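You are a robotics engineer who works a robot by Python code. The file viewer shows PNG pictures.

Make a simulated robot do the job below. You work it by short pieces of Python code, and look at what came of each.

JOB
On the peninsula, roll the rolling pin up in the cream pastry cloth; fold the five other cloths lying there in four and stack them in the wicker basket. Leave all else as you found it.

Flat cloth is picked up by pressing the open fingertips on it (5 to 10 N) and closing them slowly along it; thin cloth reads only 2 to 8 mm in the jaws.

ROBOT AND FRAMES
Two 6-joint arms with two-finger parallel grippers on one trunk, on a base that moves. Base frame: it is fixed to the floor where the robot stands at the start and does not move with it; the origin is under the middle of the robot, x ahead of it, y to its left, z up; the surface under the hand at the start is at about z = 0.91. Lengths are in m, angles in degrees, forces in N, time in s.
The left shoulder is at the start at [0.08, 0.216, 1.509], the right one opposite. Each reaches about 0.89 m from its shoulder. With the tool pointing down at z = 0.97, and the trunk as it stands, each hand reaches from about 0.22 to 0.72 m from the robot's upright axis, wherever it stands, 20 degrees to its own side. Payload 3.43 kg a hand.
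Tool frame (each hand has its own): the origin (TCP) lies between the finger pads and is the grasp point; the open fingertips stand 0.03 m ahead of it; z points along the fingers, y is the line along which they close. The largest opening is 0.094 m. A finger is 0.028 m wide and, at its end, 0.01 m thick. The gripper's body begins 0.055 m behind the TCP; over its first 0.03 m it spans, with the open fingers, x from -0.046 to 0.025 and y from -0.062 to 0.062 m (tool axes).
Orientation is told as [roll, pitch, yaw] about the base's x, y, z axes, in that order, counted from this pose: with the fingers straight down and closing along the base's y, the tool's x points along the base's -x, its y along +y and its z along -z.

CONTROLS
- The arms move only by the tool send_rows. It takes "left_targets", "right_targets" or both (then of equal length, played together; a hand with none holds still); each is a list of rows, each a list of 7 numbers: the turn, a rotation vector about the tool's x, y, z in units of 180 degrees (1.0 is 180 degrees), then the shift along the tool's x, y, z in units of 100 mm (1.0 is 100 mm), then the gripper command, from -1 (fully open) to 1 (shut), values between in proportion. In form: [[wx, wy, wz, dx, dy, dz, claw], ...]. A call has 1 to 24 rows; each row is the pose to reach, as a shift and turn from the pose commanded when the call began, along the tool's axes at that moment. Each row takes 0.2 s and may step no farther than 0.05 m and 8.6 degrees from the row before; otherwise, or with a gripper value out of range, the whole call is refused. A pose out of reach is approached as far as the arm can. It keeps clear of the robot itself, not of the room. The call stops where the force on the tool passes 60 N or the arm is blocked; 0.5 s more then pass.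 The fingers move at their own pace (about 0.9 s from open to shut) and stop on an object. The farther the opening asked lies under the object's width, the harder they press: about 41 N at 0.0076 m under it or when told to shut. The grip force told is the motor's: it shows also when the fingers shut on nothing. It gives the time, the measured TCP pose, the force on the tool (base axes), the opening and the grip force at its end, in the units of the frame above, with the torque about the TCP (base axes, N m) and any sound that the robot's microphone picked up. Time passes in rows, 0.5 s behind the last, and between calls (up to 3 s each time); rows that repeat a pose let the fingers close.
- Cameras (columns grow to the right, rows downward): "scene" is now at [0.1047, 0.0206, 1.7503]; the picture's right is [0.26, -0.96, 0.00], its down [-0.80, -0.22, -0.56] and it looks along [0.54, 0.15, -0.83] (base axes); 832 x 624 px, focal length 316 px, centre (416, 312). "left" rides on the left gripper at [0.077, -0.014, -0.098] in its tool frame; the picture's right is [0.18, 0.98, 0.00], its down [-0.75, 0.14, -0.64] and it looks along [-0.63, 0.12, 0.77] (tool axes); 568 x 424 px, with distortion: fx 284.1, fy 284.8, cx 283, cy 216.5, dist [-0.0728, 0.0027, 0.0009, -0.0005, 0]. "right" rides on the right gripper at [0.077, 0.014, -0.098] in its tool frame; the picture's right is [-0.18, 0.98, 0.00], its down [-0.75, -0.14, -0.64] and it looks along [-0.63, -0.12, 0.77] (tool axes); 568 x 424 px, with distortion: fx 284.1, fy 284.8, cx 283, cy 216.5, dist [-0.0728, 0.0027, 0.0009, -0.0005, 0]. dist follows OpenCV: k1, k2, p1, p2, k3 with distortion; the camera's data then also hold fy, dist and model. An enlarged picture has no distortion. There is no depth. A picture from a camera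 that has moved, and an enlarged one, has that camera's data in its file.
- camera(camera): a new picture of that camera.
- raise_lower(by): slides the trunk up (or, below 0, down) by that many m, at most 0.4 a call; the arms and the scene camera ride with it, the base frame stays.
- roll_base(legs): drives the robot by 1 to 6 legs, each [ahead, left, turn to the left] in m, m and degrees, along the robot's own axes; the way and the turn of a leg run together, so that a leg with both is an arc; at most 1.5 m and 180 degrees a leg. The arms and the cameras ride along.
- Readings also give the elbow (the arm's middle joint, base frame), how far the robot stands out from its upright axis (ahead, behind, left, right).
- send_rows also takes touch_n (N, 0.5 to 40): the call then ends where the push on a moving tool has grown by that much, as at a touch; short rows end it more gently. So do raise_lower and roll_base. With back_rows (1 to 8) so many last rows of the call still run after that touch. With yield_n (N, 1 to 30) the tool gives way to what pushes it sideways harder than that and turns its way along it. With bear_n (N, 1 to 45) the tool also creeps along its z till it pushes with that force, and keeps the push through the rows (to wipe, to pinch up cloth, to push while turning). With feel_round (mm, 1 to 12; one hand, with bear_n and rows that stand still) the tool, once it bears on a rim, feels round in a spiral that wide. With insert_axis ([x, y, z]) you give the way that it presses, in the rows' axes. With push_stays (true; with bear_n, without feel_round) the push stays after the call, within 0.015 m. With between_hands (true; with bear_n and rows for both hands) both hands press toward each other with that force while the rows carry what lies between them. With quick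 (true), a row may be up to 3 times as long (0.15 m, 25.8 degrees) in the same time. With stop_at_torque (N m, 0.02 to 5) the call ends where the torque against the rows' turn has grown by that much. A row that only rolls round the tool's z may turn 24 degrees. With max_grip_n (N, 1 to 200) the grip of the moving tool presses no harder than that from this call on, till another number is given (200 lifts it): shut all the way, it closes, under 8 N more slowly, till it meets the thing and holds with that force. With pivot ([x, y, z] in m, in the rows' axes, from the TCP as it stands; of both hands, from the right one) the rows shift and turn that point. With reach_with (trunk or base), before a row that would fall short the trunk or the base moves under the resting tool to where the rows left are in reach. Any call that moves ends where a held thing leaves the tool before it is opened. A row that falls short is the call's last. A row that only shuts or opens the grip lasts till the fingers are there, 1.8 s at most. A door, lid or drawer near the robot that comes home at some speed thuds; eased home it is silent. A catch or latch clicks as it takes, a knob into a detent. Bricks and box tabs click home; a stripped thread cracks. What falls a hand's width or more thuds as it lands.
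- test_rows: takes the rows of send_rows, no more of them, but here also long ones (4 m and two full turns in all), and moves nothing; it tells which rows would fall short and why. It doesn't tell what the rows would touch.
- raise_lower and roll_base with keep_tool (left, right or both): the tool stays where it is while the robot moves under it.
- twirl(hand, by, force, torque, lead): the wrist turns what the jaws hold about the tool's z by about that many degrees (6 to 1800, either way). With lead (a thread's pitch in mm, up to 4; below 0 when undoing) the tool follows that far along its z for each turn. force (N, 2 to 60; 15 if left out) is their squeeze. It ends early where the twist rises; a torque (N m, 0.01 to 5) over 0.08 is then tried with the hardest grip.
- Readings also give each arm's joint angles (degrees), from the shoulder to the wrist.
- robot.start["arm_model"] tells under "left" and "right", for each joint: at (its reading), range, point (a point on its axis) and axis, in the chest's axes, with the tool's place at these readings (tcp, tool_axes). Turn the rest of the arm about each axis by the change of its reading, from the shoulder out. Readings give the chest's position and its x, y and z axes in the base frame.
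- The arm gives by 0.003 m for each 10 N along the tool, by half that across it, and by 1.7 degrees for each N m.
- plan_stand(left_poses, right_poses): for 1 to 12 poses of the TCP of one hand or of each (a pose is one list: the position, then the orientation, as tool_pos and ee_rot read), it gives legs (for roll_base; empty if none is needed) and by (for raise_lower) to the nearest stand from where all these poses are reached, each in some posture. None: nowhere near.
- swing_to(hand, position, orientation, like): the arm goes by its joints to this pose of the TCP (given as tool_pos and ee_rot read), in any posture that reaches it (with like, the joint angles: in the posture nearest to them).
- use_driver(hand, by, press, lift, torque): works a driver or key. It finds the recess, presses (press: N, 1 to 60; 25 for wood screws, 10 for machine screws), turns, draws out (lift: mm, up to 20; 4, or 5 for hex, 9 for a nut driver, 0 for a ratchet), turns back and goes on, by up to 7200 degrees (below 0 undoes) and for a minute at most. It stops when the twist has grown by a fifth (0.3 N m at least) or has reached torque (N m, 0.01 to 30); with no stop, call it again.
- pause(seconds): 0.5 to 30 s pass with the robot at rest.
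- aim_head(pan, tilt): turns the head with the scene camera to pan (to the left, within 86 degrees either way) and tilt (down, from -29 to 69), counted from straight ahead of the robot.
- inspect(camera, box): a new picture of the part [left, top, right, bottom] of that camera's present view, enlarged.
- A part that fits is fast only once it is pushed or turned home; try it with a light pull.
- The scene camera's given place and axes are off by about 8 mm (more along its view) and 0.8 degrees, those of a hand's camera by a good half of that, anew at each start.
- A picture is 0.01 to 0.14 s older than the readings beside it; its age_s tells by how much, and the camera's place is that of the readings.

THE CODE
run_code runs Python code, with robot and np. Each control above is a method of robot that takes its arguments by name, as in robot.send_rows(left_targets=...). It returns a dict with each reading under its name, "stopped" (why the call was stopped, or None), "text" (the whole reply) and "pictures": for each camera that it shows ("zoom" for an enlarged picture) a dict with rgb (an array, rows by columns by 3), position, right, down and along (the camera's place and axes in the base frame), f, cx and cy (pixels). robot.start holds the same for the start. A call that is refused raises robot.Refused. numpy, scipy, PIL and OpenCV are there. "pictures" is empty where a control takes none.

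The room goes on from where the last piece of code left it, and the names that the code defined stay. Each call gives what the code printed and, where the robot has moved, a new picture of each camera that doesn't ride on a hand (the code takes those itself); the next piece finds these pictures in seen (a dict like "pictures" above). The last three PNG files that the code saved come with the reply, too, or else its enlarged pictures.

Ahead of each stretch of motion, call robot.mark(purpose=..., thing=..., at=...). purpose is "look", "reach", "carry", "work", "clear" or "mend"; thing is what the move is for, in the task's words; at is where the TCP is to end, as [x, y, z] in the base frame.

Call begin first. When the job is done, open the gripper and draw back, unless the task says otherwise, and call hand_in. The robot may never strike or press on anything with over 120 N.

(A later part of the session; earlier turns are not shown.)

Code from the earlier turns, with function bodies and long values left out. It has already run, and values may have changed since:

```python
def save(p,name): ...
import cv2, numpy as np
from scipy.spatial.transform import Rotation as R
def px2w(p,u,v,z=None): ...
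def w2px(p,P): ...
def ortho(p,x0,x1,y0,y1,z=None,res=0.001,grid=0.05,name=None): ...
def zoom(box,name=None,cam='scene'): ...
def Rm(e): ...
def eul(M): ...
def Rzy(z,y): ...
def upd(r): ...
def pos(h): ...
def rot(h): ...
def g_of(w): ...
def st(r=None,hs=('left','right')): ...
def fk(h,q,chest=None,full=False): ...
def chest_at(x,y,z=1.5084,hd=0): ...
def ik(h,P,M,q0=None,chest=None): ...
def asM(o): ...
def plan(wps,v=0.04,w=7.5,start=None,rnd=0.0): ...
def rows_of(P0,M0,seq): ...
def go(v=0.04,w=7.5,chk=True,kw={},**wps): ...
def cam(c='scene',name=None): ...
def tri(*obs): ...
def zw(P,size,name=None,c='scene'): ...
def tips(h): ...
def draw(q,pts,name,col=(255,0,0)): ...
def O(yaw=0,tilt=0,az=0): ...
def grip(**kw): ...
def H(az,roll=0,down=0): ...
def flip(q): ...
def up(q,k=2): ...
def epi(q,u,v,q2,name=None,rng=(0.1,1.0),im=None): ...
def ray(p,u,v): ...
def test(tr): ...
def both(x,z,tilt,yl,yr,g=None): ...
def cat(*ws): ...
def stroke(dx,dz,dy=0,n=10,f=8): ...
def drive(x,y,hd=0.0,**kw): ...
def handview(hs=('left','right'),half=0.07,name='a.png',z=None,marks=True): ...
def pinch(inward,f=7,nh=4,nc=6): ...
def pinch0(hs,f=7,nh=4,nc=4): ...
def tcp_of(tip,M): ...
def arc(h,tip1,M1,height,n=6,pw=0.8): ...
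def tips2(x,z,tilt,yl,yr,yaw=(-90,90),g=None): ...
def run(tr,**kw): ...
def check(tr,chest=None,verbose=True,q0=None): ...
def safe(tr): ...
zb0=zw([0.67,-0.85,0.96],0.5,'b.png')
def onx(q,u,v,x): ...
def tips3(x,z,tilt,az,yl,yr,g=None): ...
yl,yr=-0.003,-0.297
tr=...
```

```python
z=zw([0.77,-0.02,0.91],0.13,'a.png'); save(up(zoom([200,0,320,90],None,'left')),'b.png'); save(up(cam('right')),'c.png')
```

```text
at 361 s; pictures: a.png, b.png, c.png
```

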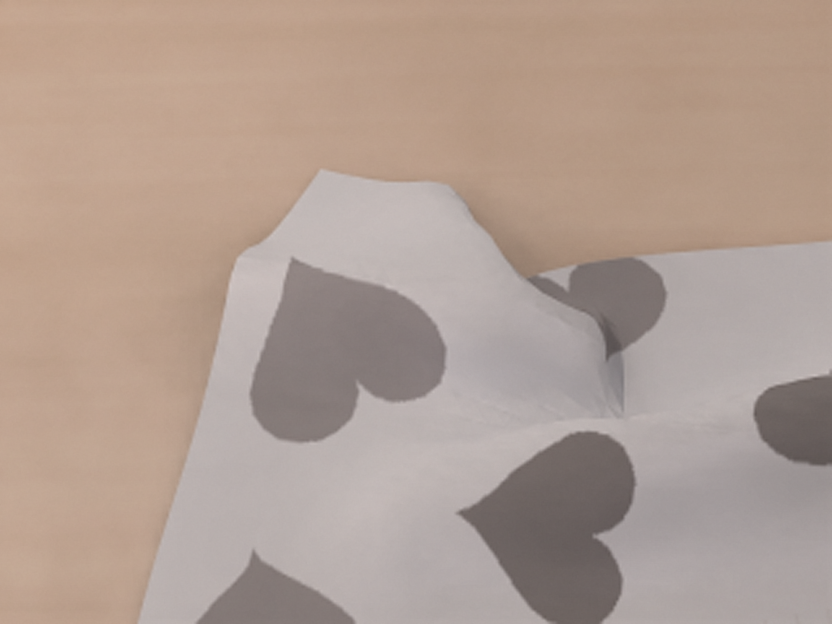

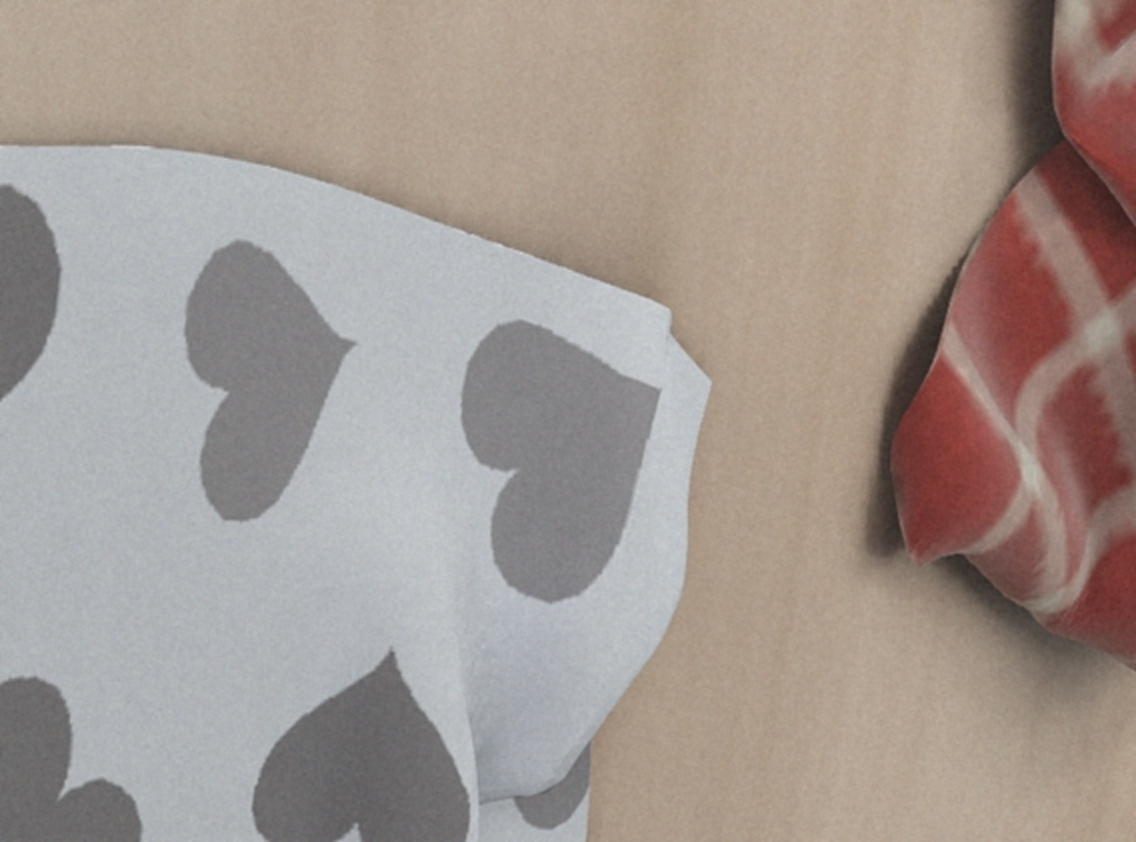

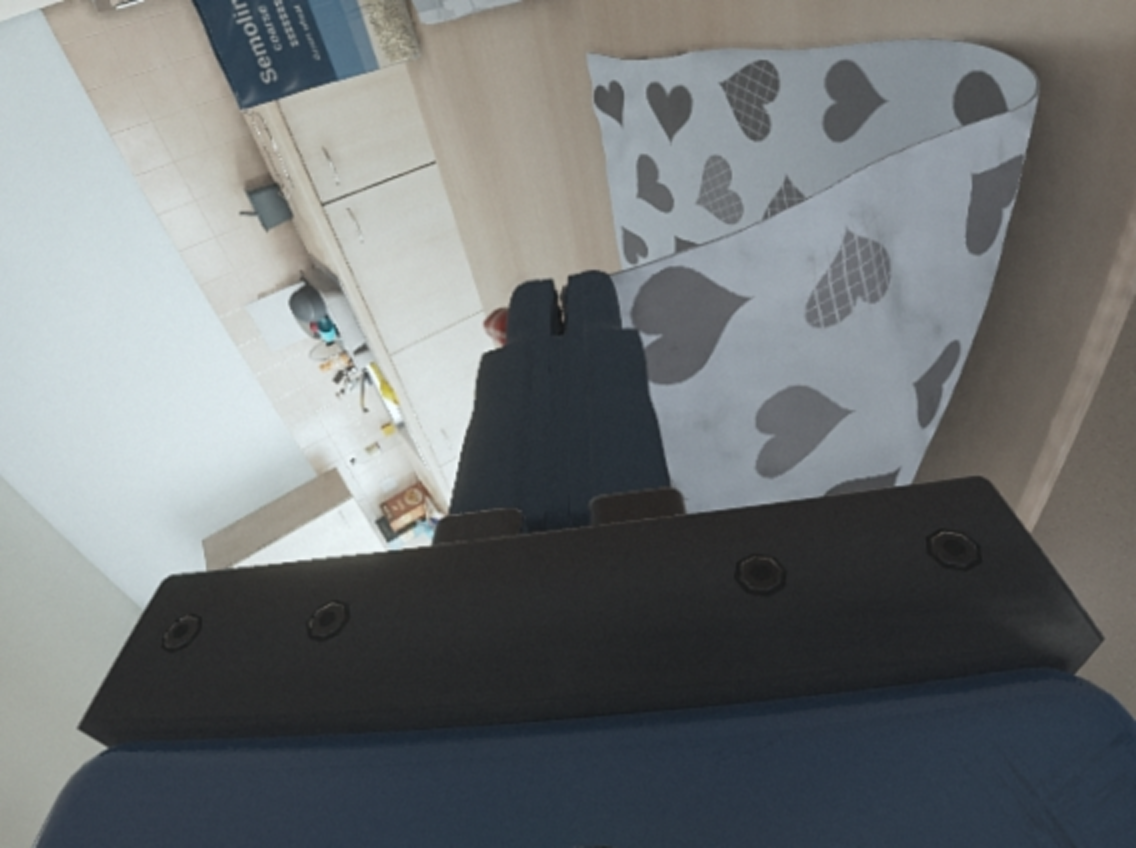

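```python
robot.mark(purpose='work',thing='hearts cloth',at=[0.769,-0.305,0.95])
r=run(plan(cat(tips3(0.515,1.115,48,0,yl,yr)),v=0.02))
r=drive(0.182,-0.15,0); st(r)
def lean(M,deg,axis): return R.from_rotvec(np.array(axis,float)*np.radians(deg)).as_matrix()@M
def wp(tip,M,g=None): return (tcp_of(tip,M),M,g)
tr=plan(dict(left=[wp([0.69,0.003,1.06],lean(O(-90,25),6,[1,0,0])),wp([0.75,0.009,0.985],lean(O(-90,6),16,[1,0,0])),wp([0.778,0.012,0.93],lean(O(-90,-4),24,[1,0,0]))],
             right=[wp([0.685,-0.297,1.06],O(90,25)),wp([0.742,-0.30,0.985],O(90,6)),wp([0.768,-0.302,0.922],O(90,-6))]),v=0.018)
if safe(tr):
    r=run(tr); st(r)
    z=zw([0.66,-0.15,0.91],0.42,'a.png'); cam('left','b.png'); cam('right','c.png')
```

```text
l [ 0.6008 -0.004   1.1351] [ 48.1  -0.1 -90.1] F [2.7, -2.5, -0.2] gap 0.0059 gf 40.9 q [-19.9, -21.4, 0.0, 138.9, -15.4, -71.9, -71.4]
r [ 0.6005 -0.2973  1.1356] [-48.2   0.   90. ] F [0.2, -2.6, -3.3] gap 0.0018 gf 41.3 q [-20.0, -21.2, 0.0, 138.9, -15.4, -71.9, -71.5]
t 364.3 base [0.1786, -0.1528, -0.2] chest [0.1781, -0.1502, 1.5084]
l [0.7814 0.0001 0.9558] [ -4.1  24.  -90.1] F [0.9, -1.3, -1.2] gap 0.0059 gf 41.1 q [-15.4, 37.4, 0.0, 41.1, -21.9, -89.5, -71.3]
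r [ 0.7728 -0.3021  0.9506] [ 6.1 -0.2 90.1] F [1.2, 0.4, -2.2] gap 0.0018 gf 40.2 q [-6.9, 32.0, 0.0, 52.8, 0.9, -90.8, -83.3]
t 369.7 base [0.179, -0.1529, -0.2] chest [0.1828, -0.1504, 1.5084]
  > left joints allow a turn about the tool's z of: [100.0, -240.0]
  > right joints allow a turn about the tool's z of: [250.0, -90.0]
at 372 s; pictures: scene, a.png, b.png, c.png
```

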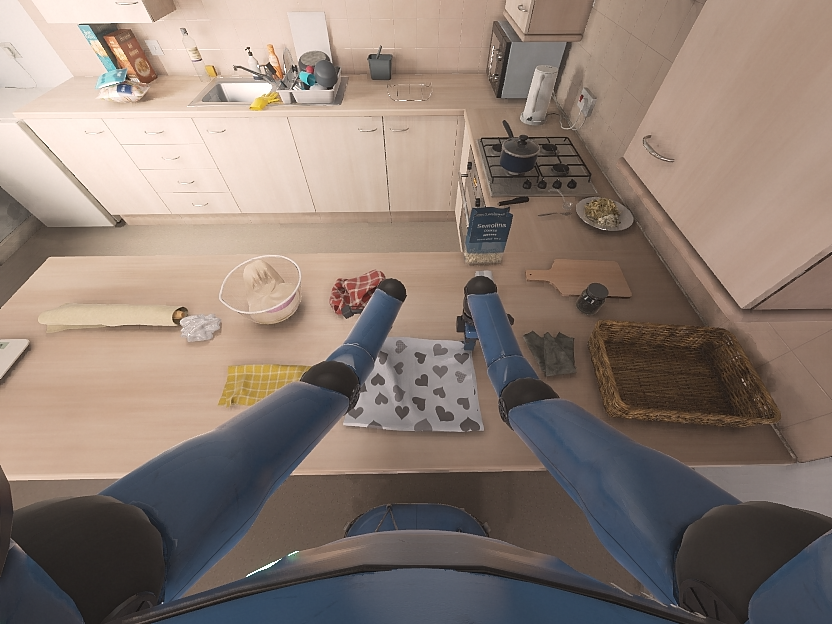

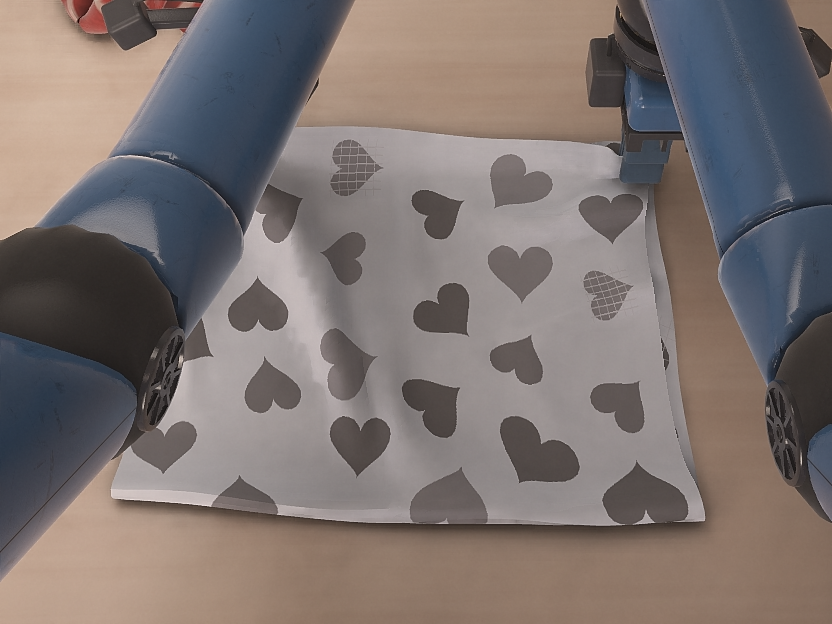

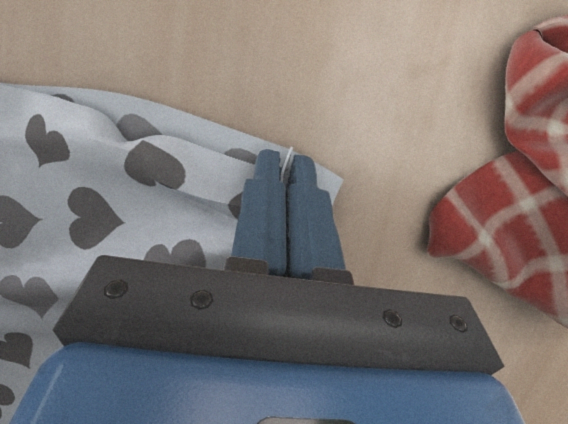

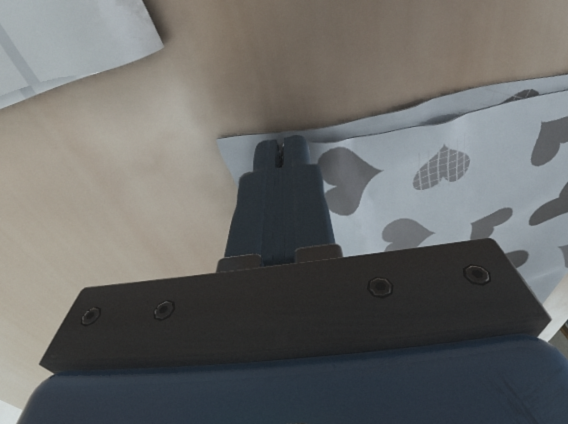

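```python
robot.mark(purpose='clear',thing='hearts cloth',at=[0.70,-0.37,1.02])
pL,pR=pos('left'),pos('right'); g=g_of(0.024)
tr=plan(dict(left=[(pL+[0.001,0,0.002],None,g),(pL+[0.003,0.001,0.002],None,g),(pL+[0.006,0.002,0.002],None,g),(pL+[0.035,0.022,0.003],lean(O(-90,2),16,[1,0,0]),None),([0.80,0.04,1.01],O(-105,5),None),([0.76,0.03,1.02],O(-135,3),g_of(0.05))],
             right=[(pR+[0.001,0,0.002],None,g),(pR+[0.003,0,0.002],None,g),(pR+[0.006,0,0.002],None,g),(pR+[0.04,-0.004,0.003],O(90,2),None),([0.79,-0.33,1.01],O(75,5),None),([0.62,-0.34,1.02],O(30,3),g_of(0.05))]),v=[0.02,0.02,0.02,0.01,0.03,0.035])
if safe(tr):
    r=run(tr); st(r)
    z=zw([0.66,-0.15,0.91],0.42,'a.png'); ortho(z,0.48,0.86,-0.38,0.08,res=0.0006,name='c.png')
```

```text
l [0.7592 0.0301 1.021 ] [   2.2    2.2 -135. ] F [2.4, -1.2, 0.9] gap 0.0499 gf 0.1 q [-4.0, 21.9, 0.0, 81.9, -0.2, -100.7, -130.9]
r [ 0.6192 -0.3394  1.0209] [-1.5 -2.4 30. ] F [0.7, -0.7, -1.7] gap 0.0499 gf 0.1 q [-4.6, 0.3, 0.0, 110.7, -0.3, -108.2, -25.6]
t 375.6 base [0.1789, -0.1529, -0.2] chest [0.182, -0.1501, 1.5084]
  > left joints allow a turn about the tool's z of: [40.0, -300.0]
  > right joints allow a turn about the tool's z of: [190.0, -140.0]
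at 376 s; pictures: scene, a.png, c.png
```

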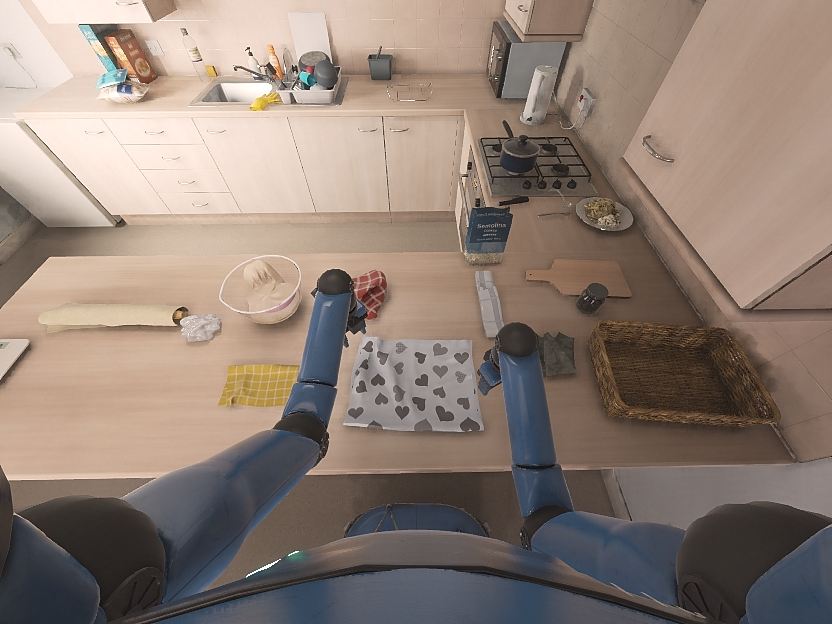

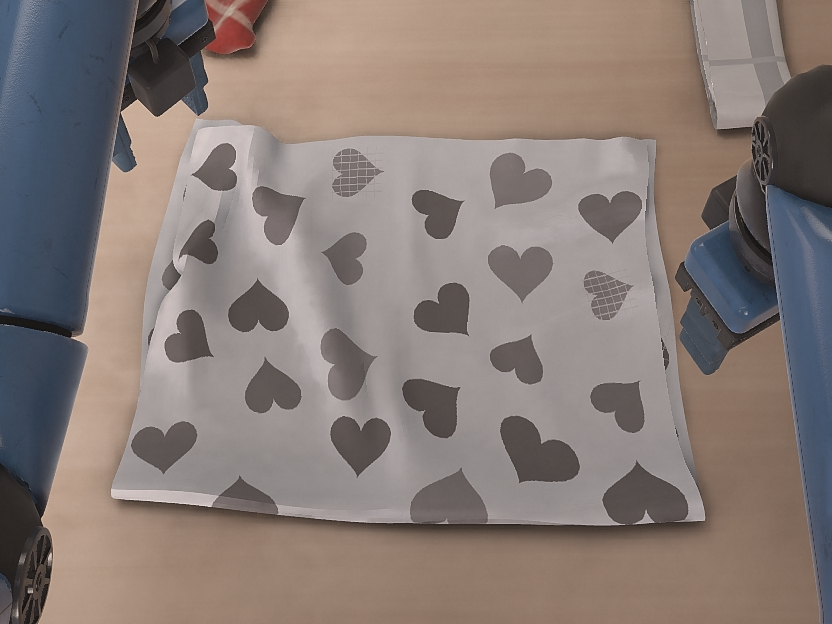

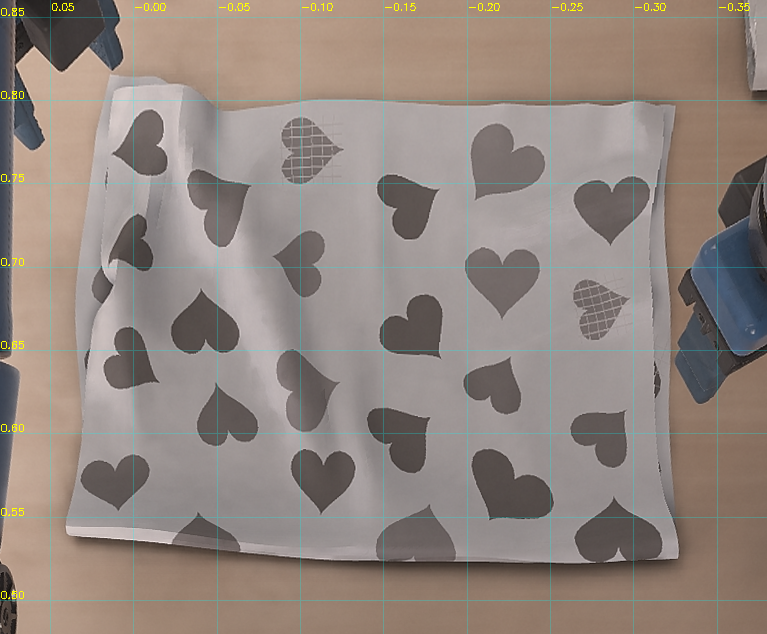

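```python
p=cam()
print('cab near corner',tri((zb0,655,102),(p,750,309)))
o,d=ray(zb0,655,102); print(o+d*(1.278-o[2])/d[2]); o,d=ray(zb0,625,149); print('pelmet near corner',o+d*(1.245-o[2])/d[2])
robot.mark(purpose='reach',thing='hearts cloth',at=[0.548,-0.14,0.943])
tr=plan(dict(left=[([0.77,-0.08,1.0],O(-165,0),g_of(0.05)),([0.777,-0.142,0.972],O(-180,0),None)],right=[([0.56,-0.22,1.0],O(10,5),g_of(0.05)),(tcp_of([0.549,-0.139,0.942],O(0,10)),O(0,10),None)]),v=0.03)
if safe(tr):
    r=run(tr); st(r); handview(half=0.08)
```

```text
cab near corner (array([ 0.3371, -0.2326,  1.6883]), [0.002, 0.002])
[ 0.6445 -0.7593  1.278 ]
pelmet near corner [ 0.6357 -0.7645  1.245 ]
l [ 0.7789 -0.1424  0.9716] [  -0.2    0.2 -179.8] F [0.1, -0.3, 1.2] gap 0.0499 gf 0.0 q [-21.8, 35.8, 0.0, 50.1, -0.2, -85.8, -157.8]
r [ 0.5449 -0.1395  0.9706] [  0.1 -10.1  -0.2] F [0.4, -0.1, -2.1] gap 0.0499 gf 0.1 q [-42.6, -3.1, 0.0, 104.8, -6.8, -94.1, 41.6]
t 378.3 base [0.1789, -0.1529, -0.2] chest [0.1818, -0.1503, 1.5084]
  > left joints allow a turn about the tool's z of: [10.0, -330.0]
  > right joints allow a turn about the tool's z of: [130.0, -210.0]
at 378 s; pictures: scene, a.png
```

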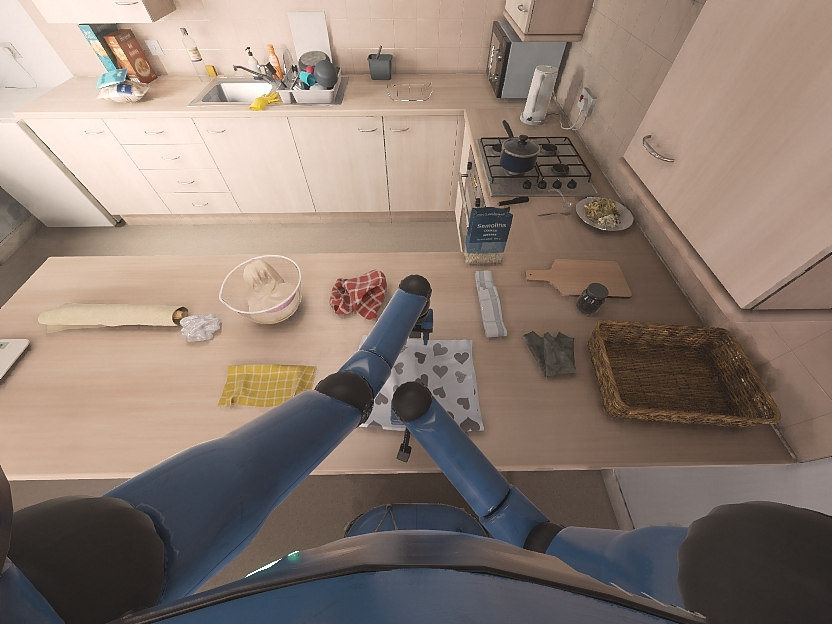

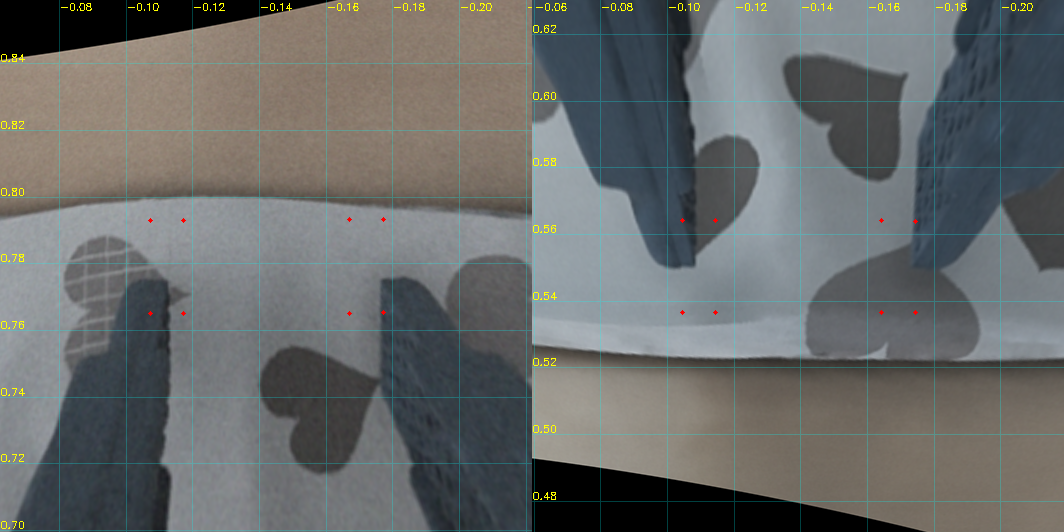

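```python
r=go(left=[wp([0.776,-0.142,0.915],O(-180,0))],right=[wp([0.548,-0.139,0.9175],O(0,10))],v=0.014); st(r)
r=pinch0(['left','right'],f=8,nc=4); st(r)
save(up(flip(zoom([130,20,430,245],None,'left'))),'a.png'); save(up(flip(zoom([130,20,430,245],None,'right'))),'b.png'); zw([0.66,-0.15,0.91],0.42,'c.png');
```

```text
l [ 0.7755 -0.1412  0.945 ] [   0.3   -0.4 -179.8] F [2.1, -0.9, 1.0] gap 0.0499 gf 0.1 q [-21.6, 37.0, 0.0, 43.0, 0.4, -80.3, -158.1]
r [ 0.5424 -0.1392  0.9474] [  0.  -10.1  -0.1] F [1.6, 0.2, 0.5] gap 0.0499 gf 0.0 q [-42.9, -3.6, 0.0, 101.1, -6.8, -90.0, 42.4]
t 379.3 base [0.1789, -0.1529, -0.2] chest [0.1816, -0.1502, 1.5084]
  > left joints allow a turn about the tool's z of: [10.0, -330.0]
  > right joints allow a turn about the tool's z of: [130.0, -210.0]
l [ 0.7758 -0.1422  0.9422] [  0.3   0.2 179.7] F [2.1, -0.5, 6.5] gap 0.0043 gf 9.0 q [-21.7, 37.4, 0.0, 41.6, 0.2, -78.8, -158.5]
r [ 0.5436 -0.1373  0.9436] [ -0.1 -10.5   0.1] F [0.1, 1.6, 8.5] gap 0.0036 gf 6.9 q [-43.0, -3.2, 0.0, 99.8, -7.1, -89.1, 42.3]
t 387.5 base [0.1789, -0.1529, -0.2] chest [0.1796, -0.1503, 1.5084]
  > left_mean force: [1.6, -0.39, 7.47]
  > right_mean force: [0.72, 0.96, 7.71]
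  > left joints allow a turn about the tool's z of: [10.0, -330.0]
  > right joints allow a turn about the tool's z of: [130.0, -210.0]
at 388 s; pictures: scene, a.png, b.png, c.png
```

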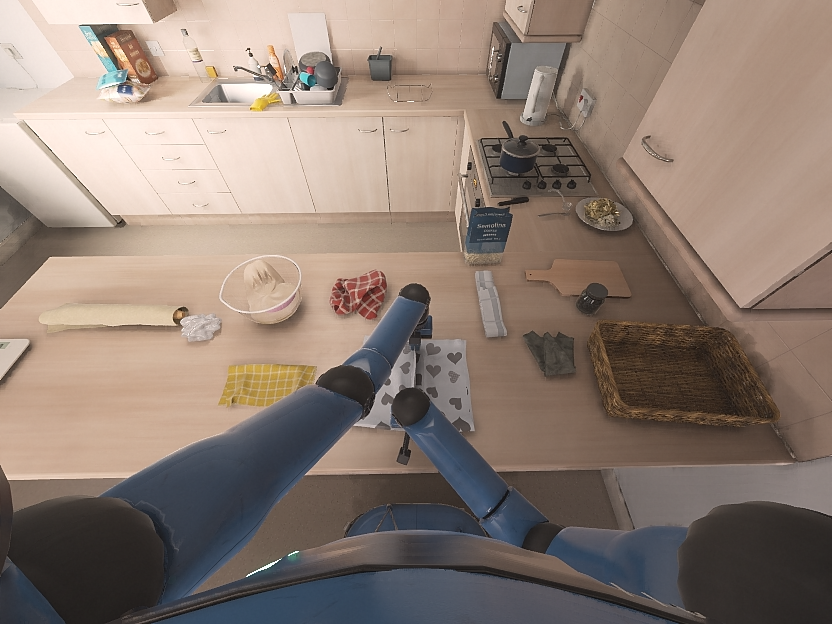

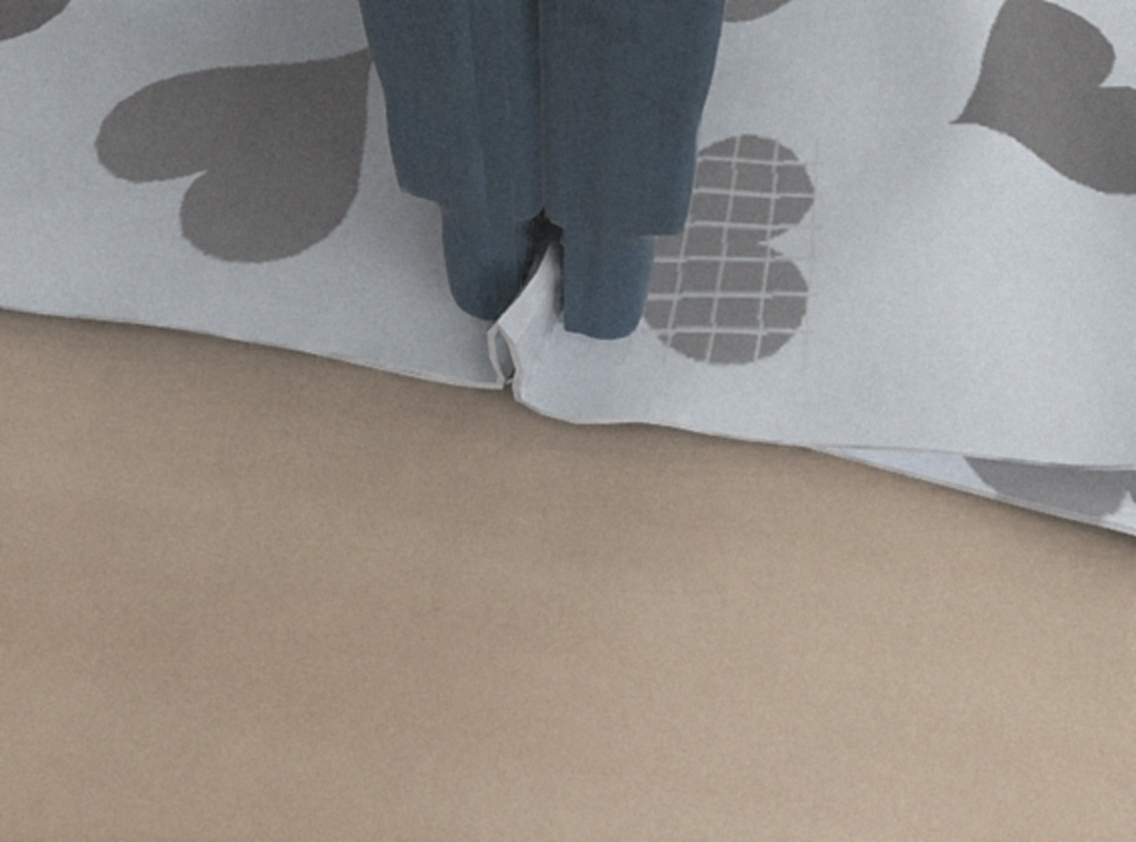

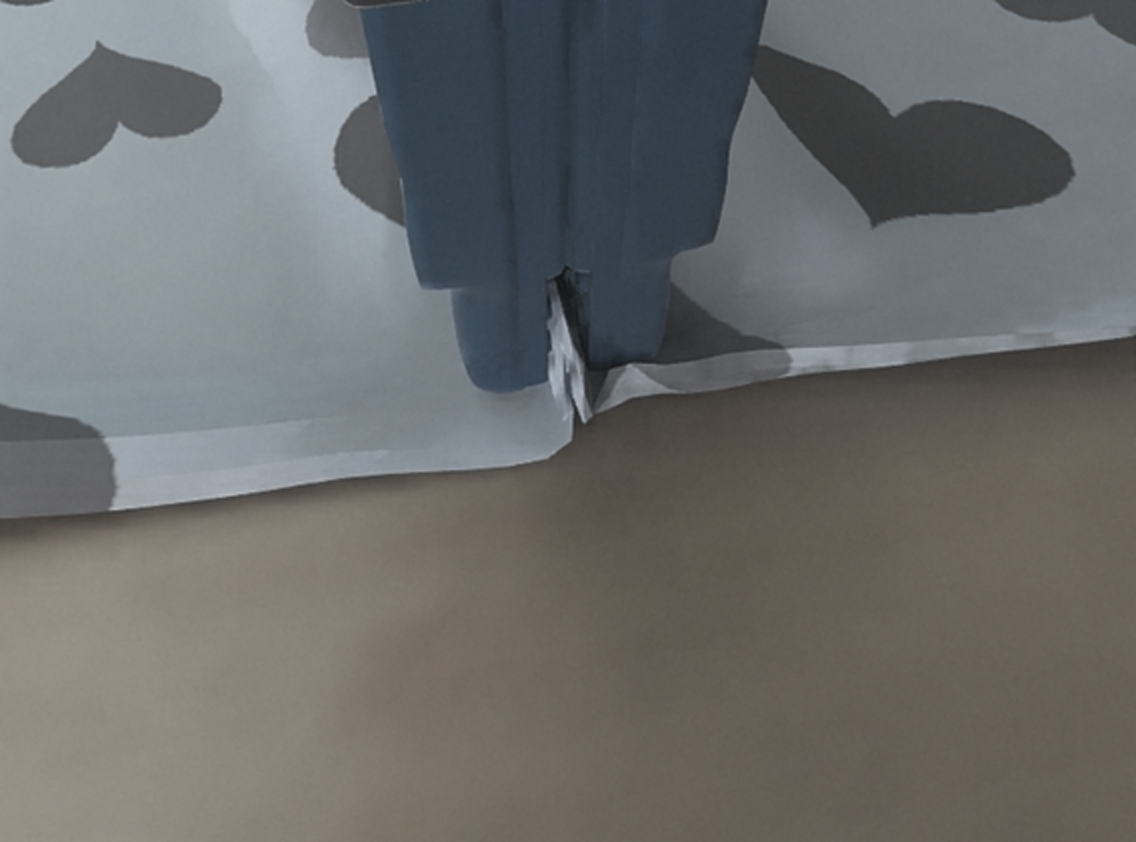

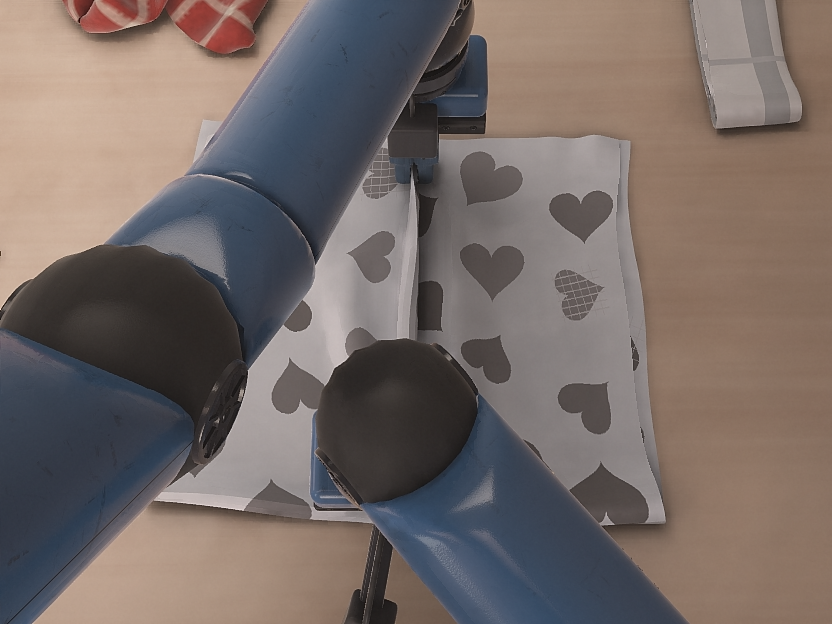

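```python
robot.mark(purpose='work',thing='hearts cloth',at=[0.55,-0.14,1.03])
tr=plan(dict(left=[wp([0.776,-0.142,1.0],O(-178,2))],right=[wp([0.55,-0.143,1.0],O(2,11))]),v=0.015)
if safe(tr):
    r=run(tr); st(r)
    save(up(flip(cam('left'))),'a.png'); save(up(flip(cam('right'))),'b.png')
```

```text
l [ 0.7754 -0.1417  1.0258] [   0.     1.4 -177.6] F [2.2, -0.7, 0.3] gap 0.0041 gf 8.2 q [-22.0, 33.1, 0.0, 64.5, -0.6, -96.3, -155.6]
r [ 0.5447 -0.1442  1.0257] [ -0.6 -10.7   2.2] F [1.3, 0.0, -3.2] gap 0.0034 gf 6.8 q [-42.3, -2.3, 0.0, 113.8, -7.5, -103.6, 37.8]
t 389.2 base [0.1789, -0.1528, -0.2] chest [0.1814, -0.1502, 1.5084]
  > left joints allow a turn about the tool's z of: [10.0, -320.0]
  > right joints allow a turn about the tool's z of: [90.0, -210.0]
at 389 s; pictures: scene, a.png, b.png
```

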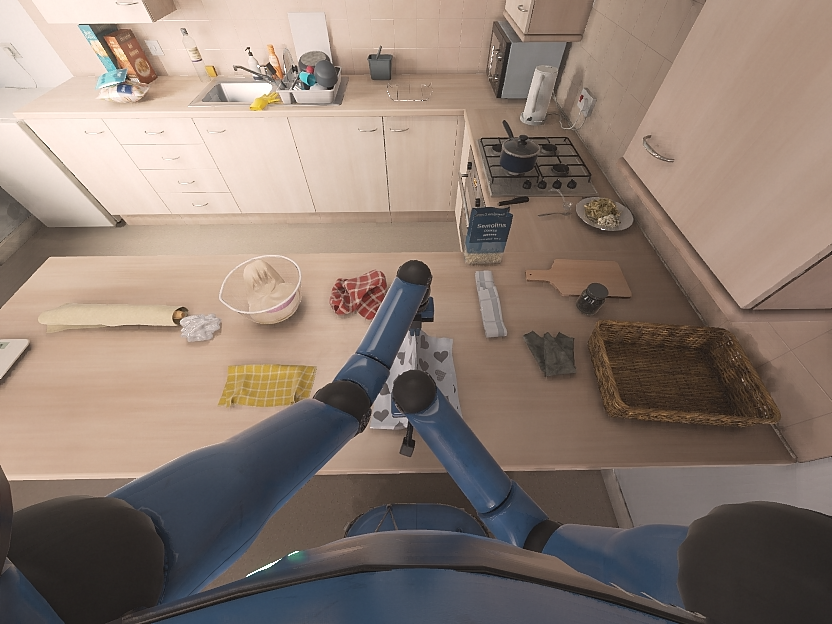

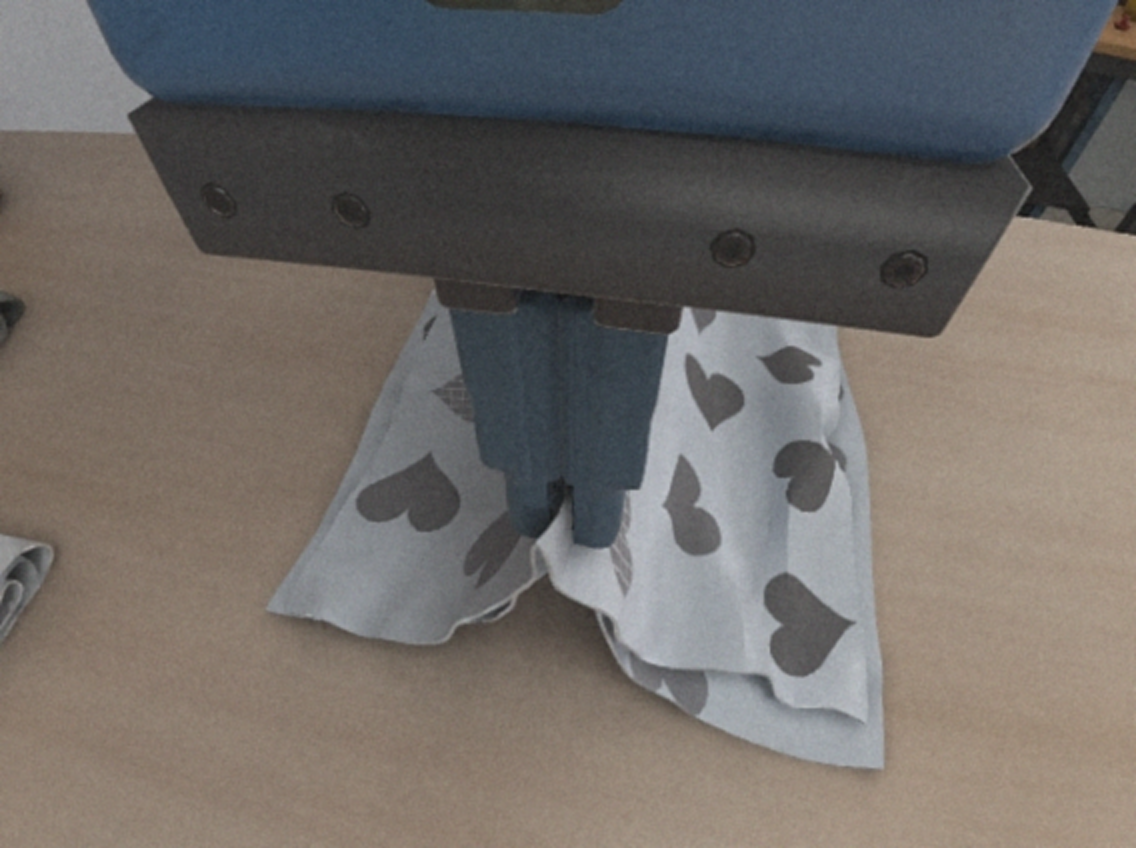

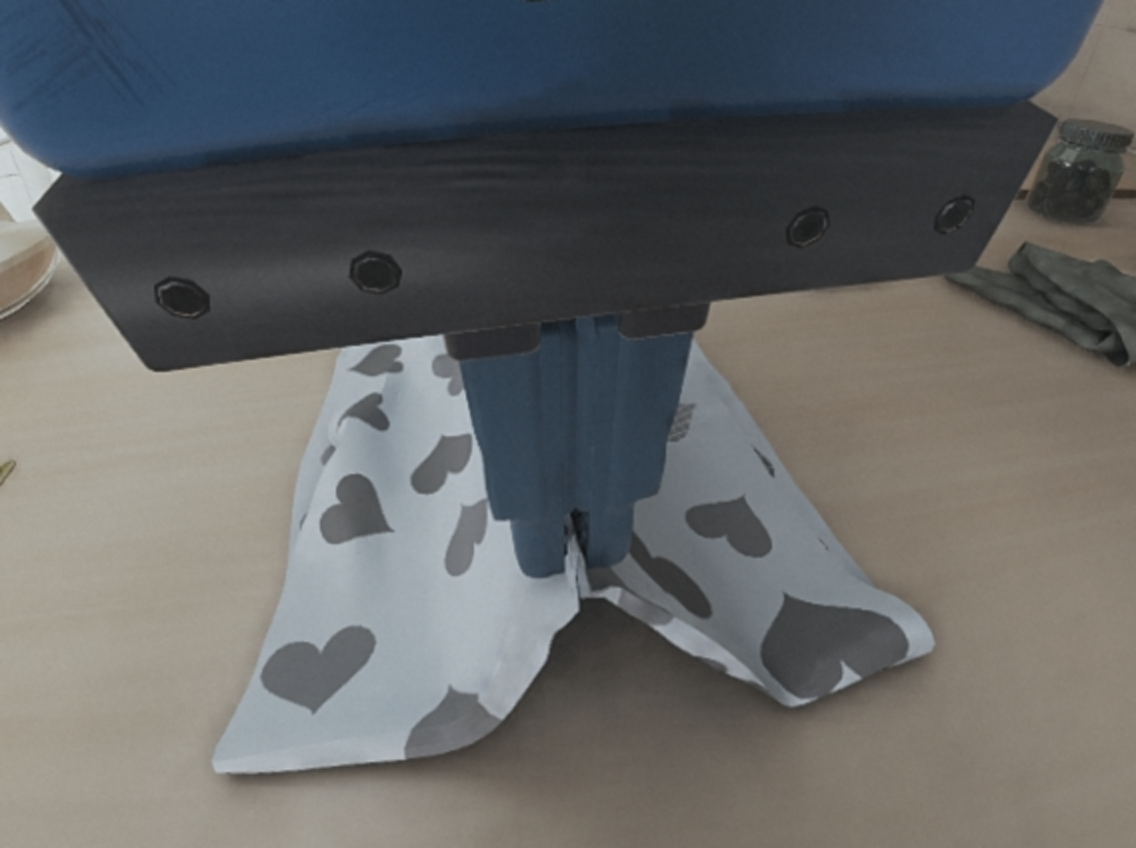

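```python
def pair(cx,cy,z,phi,d,tl,tr_=None,g=None):
    u=np.array([np.cos(np.radians(phi)),np.sin(np.radians(phi)),0]); c=np.array([cx,cy,z]); tr_=tl if tr_ is None else tr_
    return dict(left=wp(c+u*d/2,O(-180+phi,tl),g),right=wp(c-u*d/2,O(phi,tr_),g))
d=0.226
robot.mark(purpose='carry',thing='hearts cloth',at=[0.61,-0.26,1.2])
tr=plan(cat(pair(0.663,-0.143,1.06,8,d,10,20),pair(0.66,-0.145,1.11,45,d,30,35),pair(0.64,-0.15,1.19,90,d,70)),v=0.025)
if safe(tr):
    r=run(tr); st(r)
    zw([0.64,-0.15,1.1],0.3,'c.png'); save(up(cam('left')),'a.png'); save(up(cam('right')),'b.png')
```

```text
l [ 0.6123 -0.0369  1.2   ] [ 69.9   0.4 -90.2] F [2.5, -3.1, 1.9] gap 0.004 gf 7.6 q [-32.7, -24.0, 0.0, 140.5, -37.6, -56.4, -54.8]
r [ 0.6125 -0.2638  1.199 ] [-69.8  -0.3  89.8] F [-0.6, -2.9, -3.3] gap 0.0034 gf 6.0 q [-33.0, -23.7, 0.0, 140.1, -37.7, -56.5, -54.0]
t 393.2 base [0.1789, -0.1528, -0.2] chest [0.182, -0.1504, 1.5084]
  > left joints allow a turn about the tool's z of: [110.0, -220.0]
  > right joints allow a turn about the tool's z of: [220.0, -110.0]
at 396 s; pictures: scene, c.png, a.png, b.png
```

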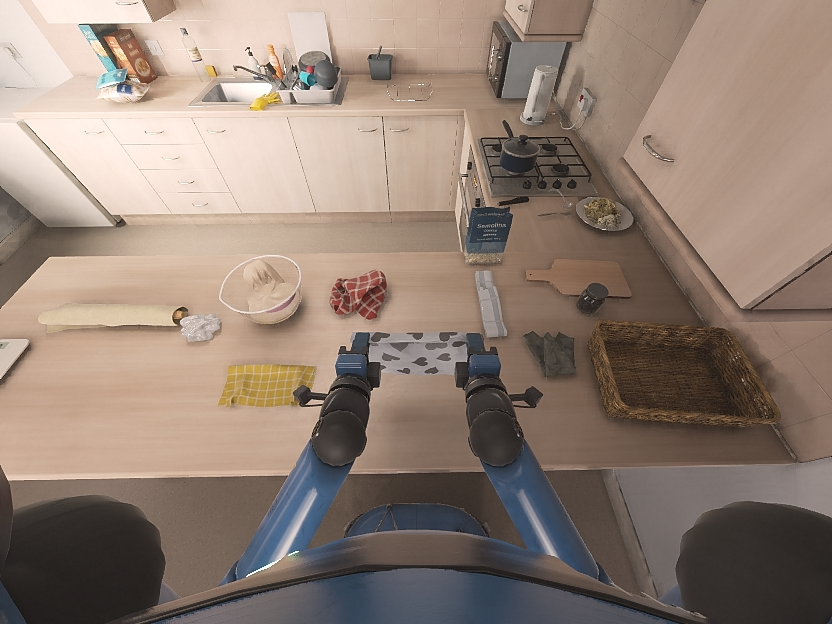

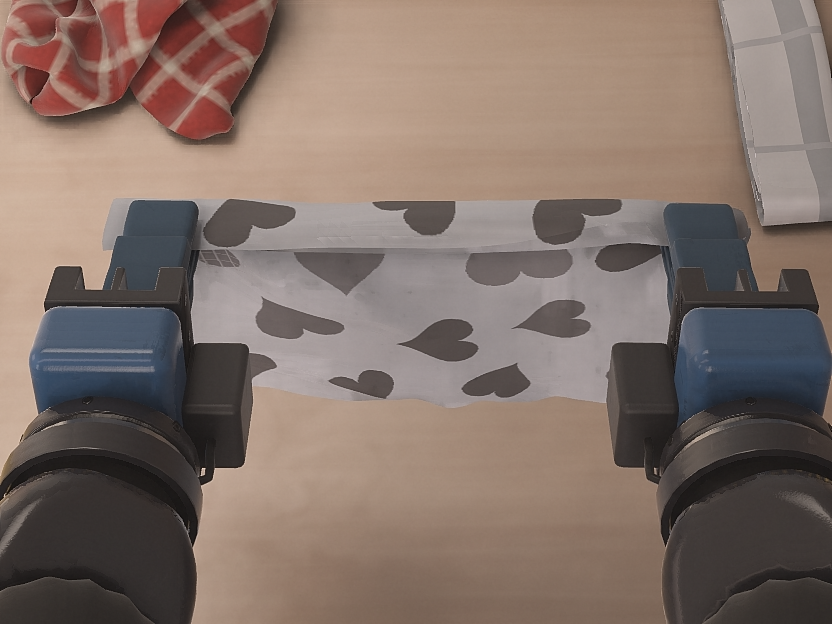

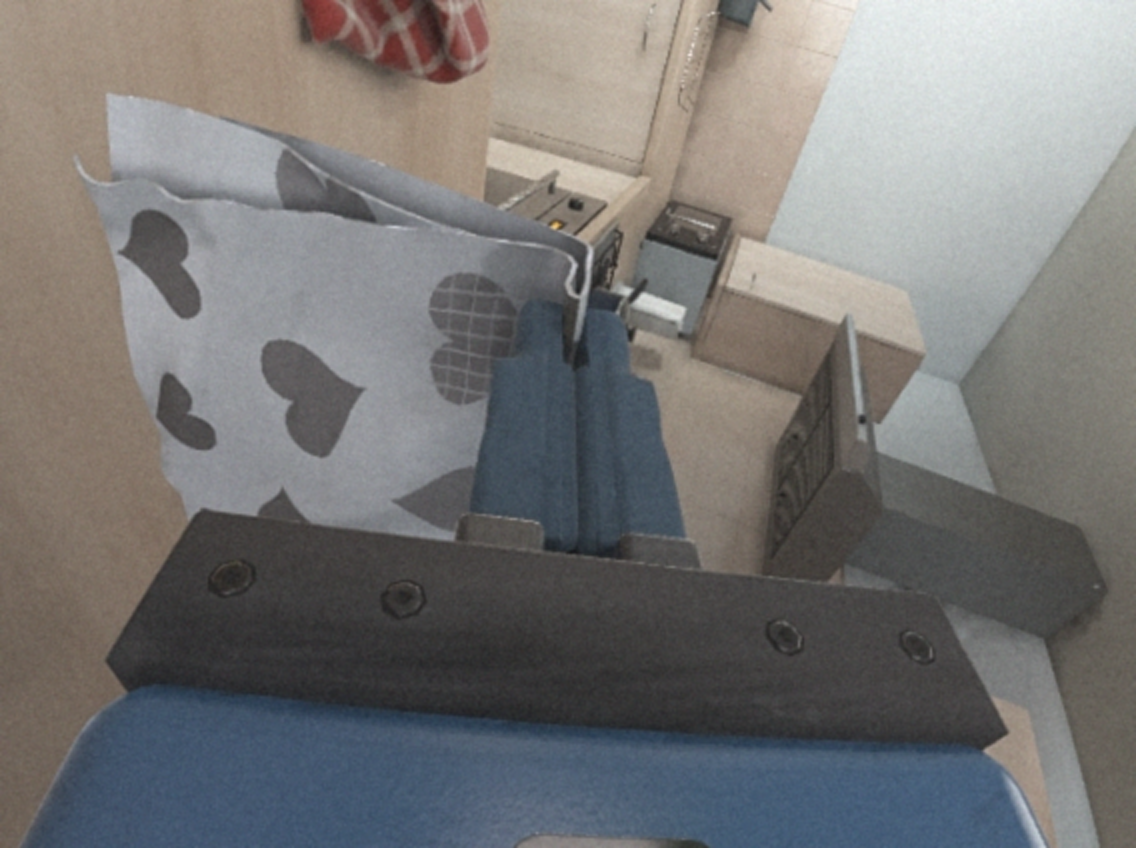

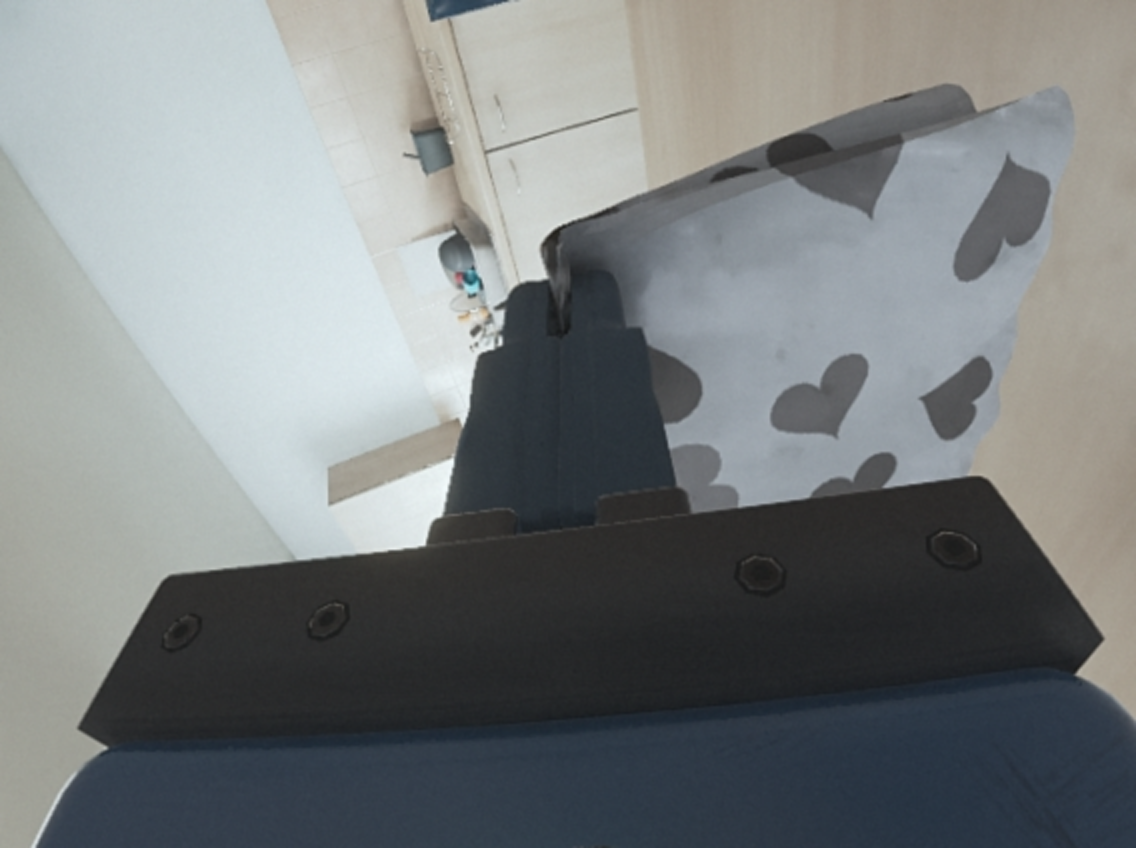

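```python
robot.mark(purpose='carry',thing='hearts cloth',at=[0.72,-0.945,0.965])
r=drive(0.115,-0.73,0); st(r)
p=cam(); pB=p
zb1=zw([0.67,-0.84,0.96],0.42,'a.png'); save(up(cam('left')),'b.png'); save(up(cam('right')),'c.png')
```

```text
l [ 0.542  -0.6171  1.1995] [ 70.1   0.  -90.3] F [2.2, -2.7, 2.0] gap 0.004 gf 7.2 q [-32.5, -24.2, 0.0, 140.4, -37.6, -55.8, -54.5]
r [ 0.5424 -0.8438  1.199 ] [-69.7   0.   89.8] F [-0.5, -1.7, -3.0] gap 0.0034 gf 6.3 q [-33.2, -23.6, 0.0, 140.1, -37.9, -56.8, -54.1]
t 400.2 base [0.1107, -0.7317, 0.0] chest [0.1117, -0.7305, 1.5084]
at 401 s; pictures: scene, a.png, b.png, c.png
```

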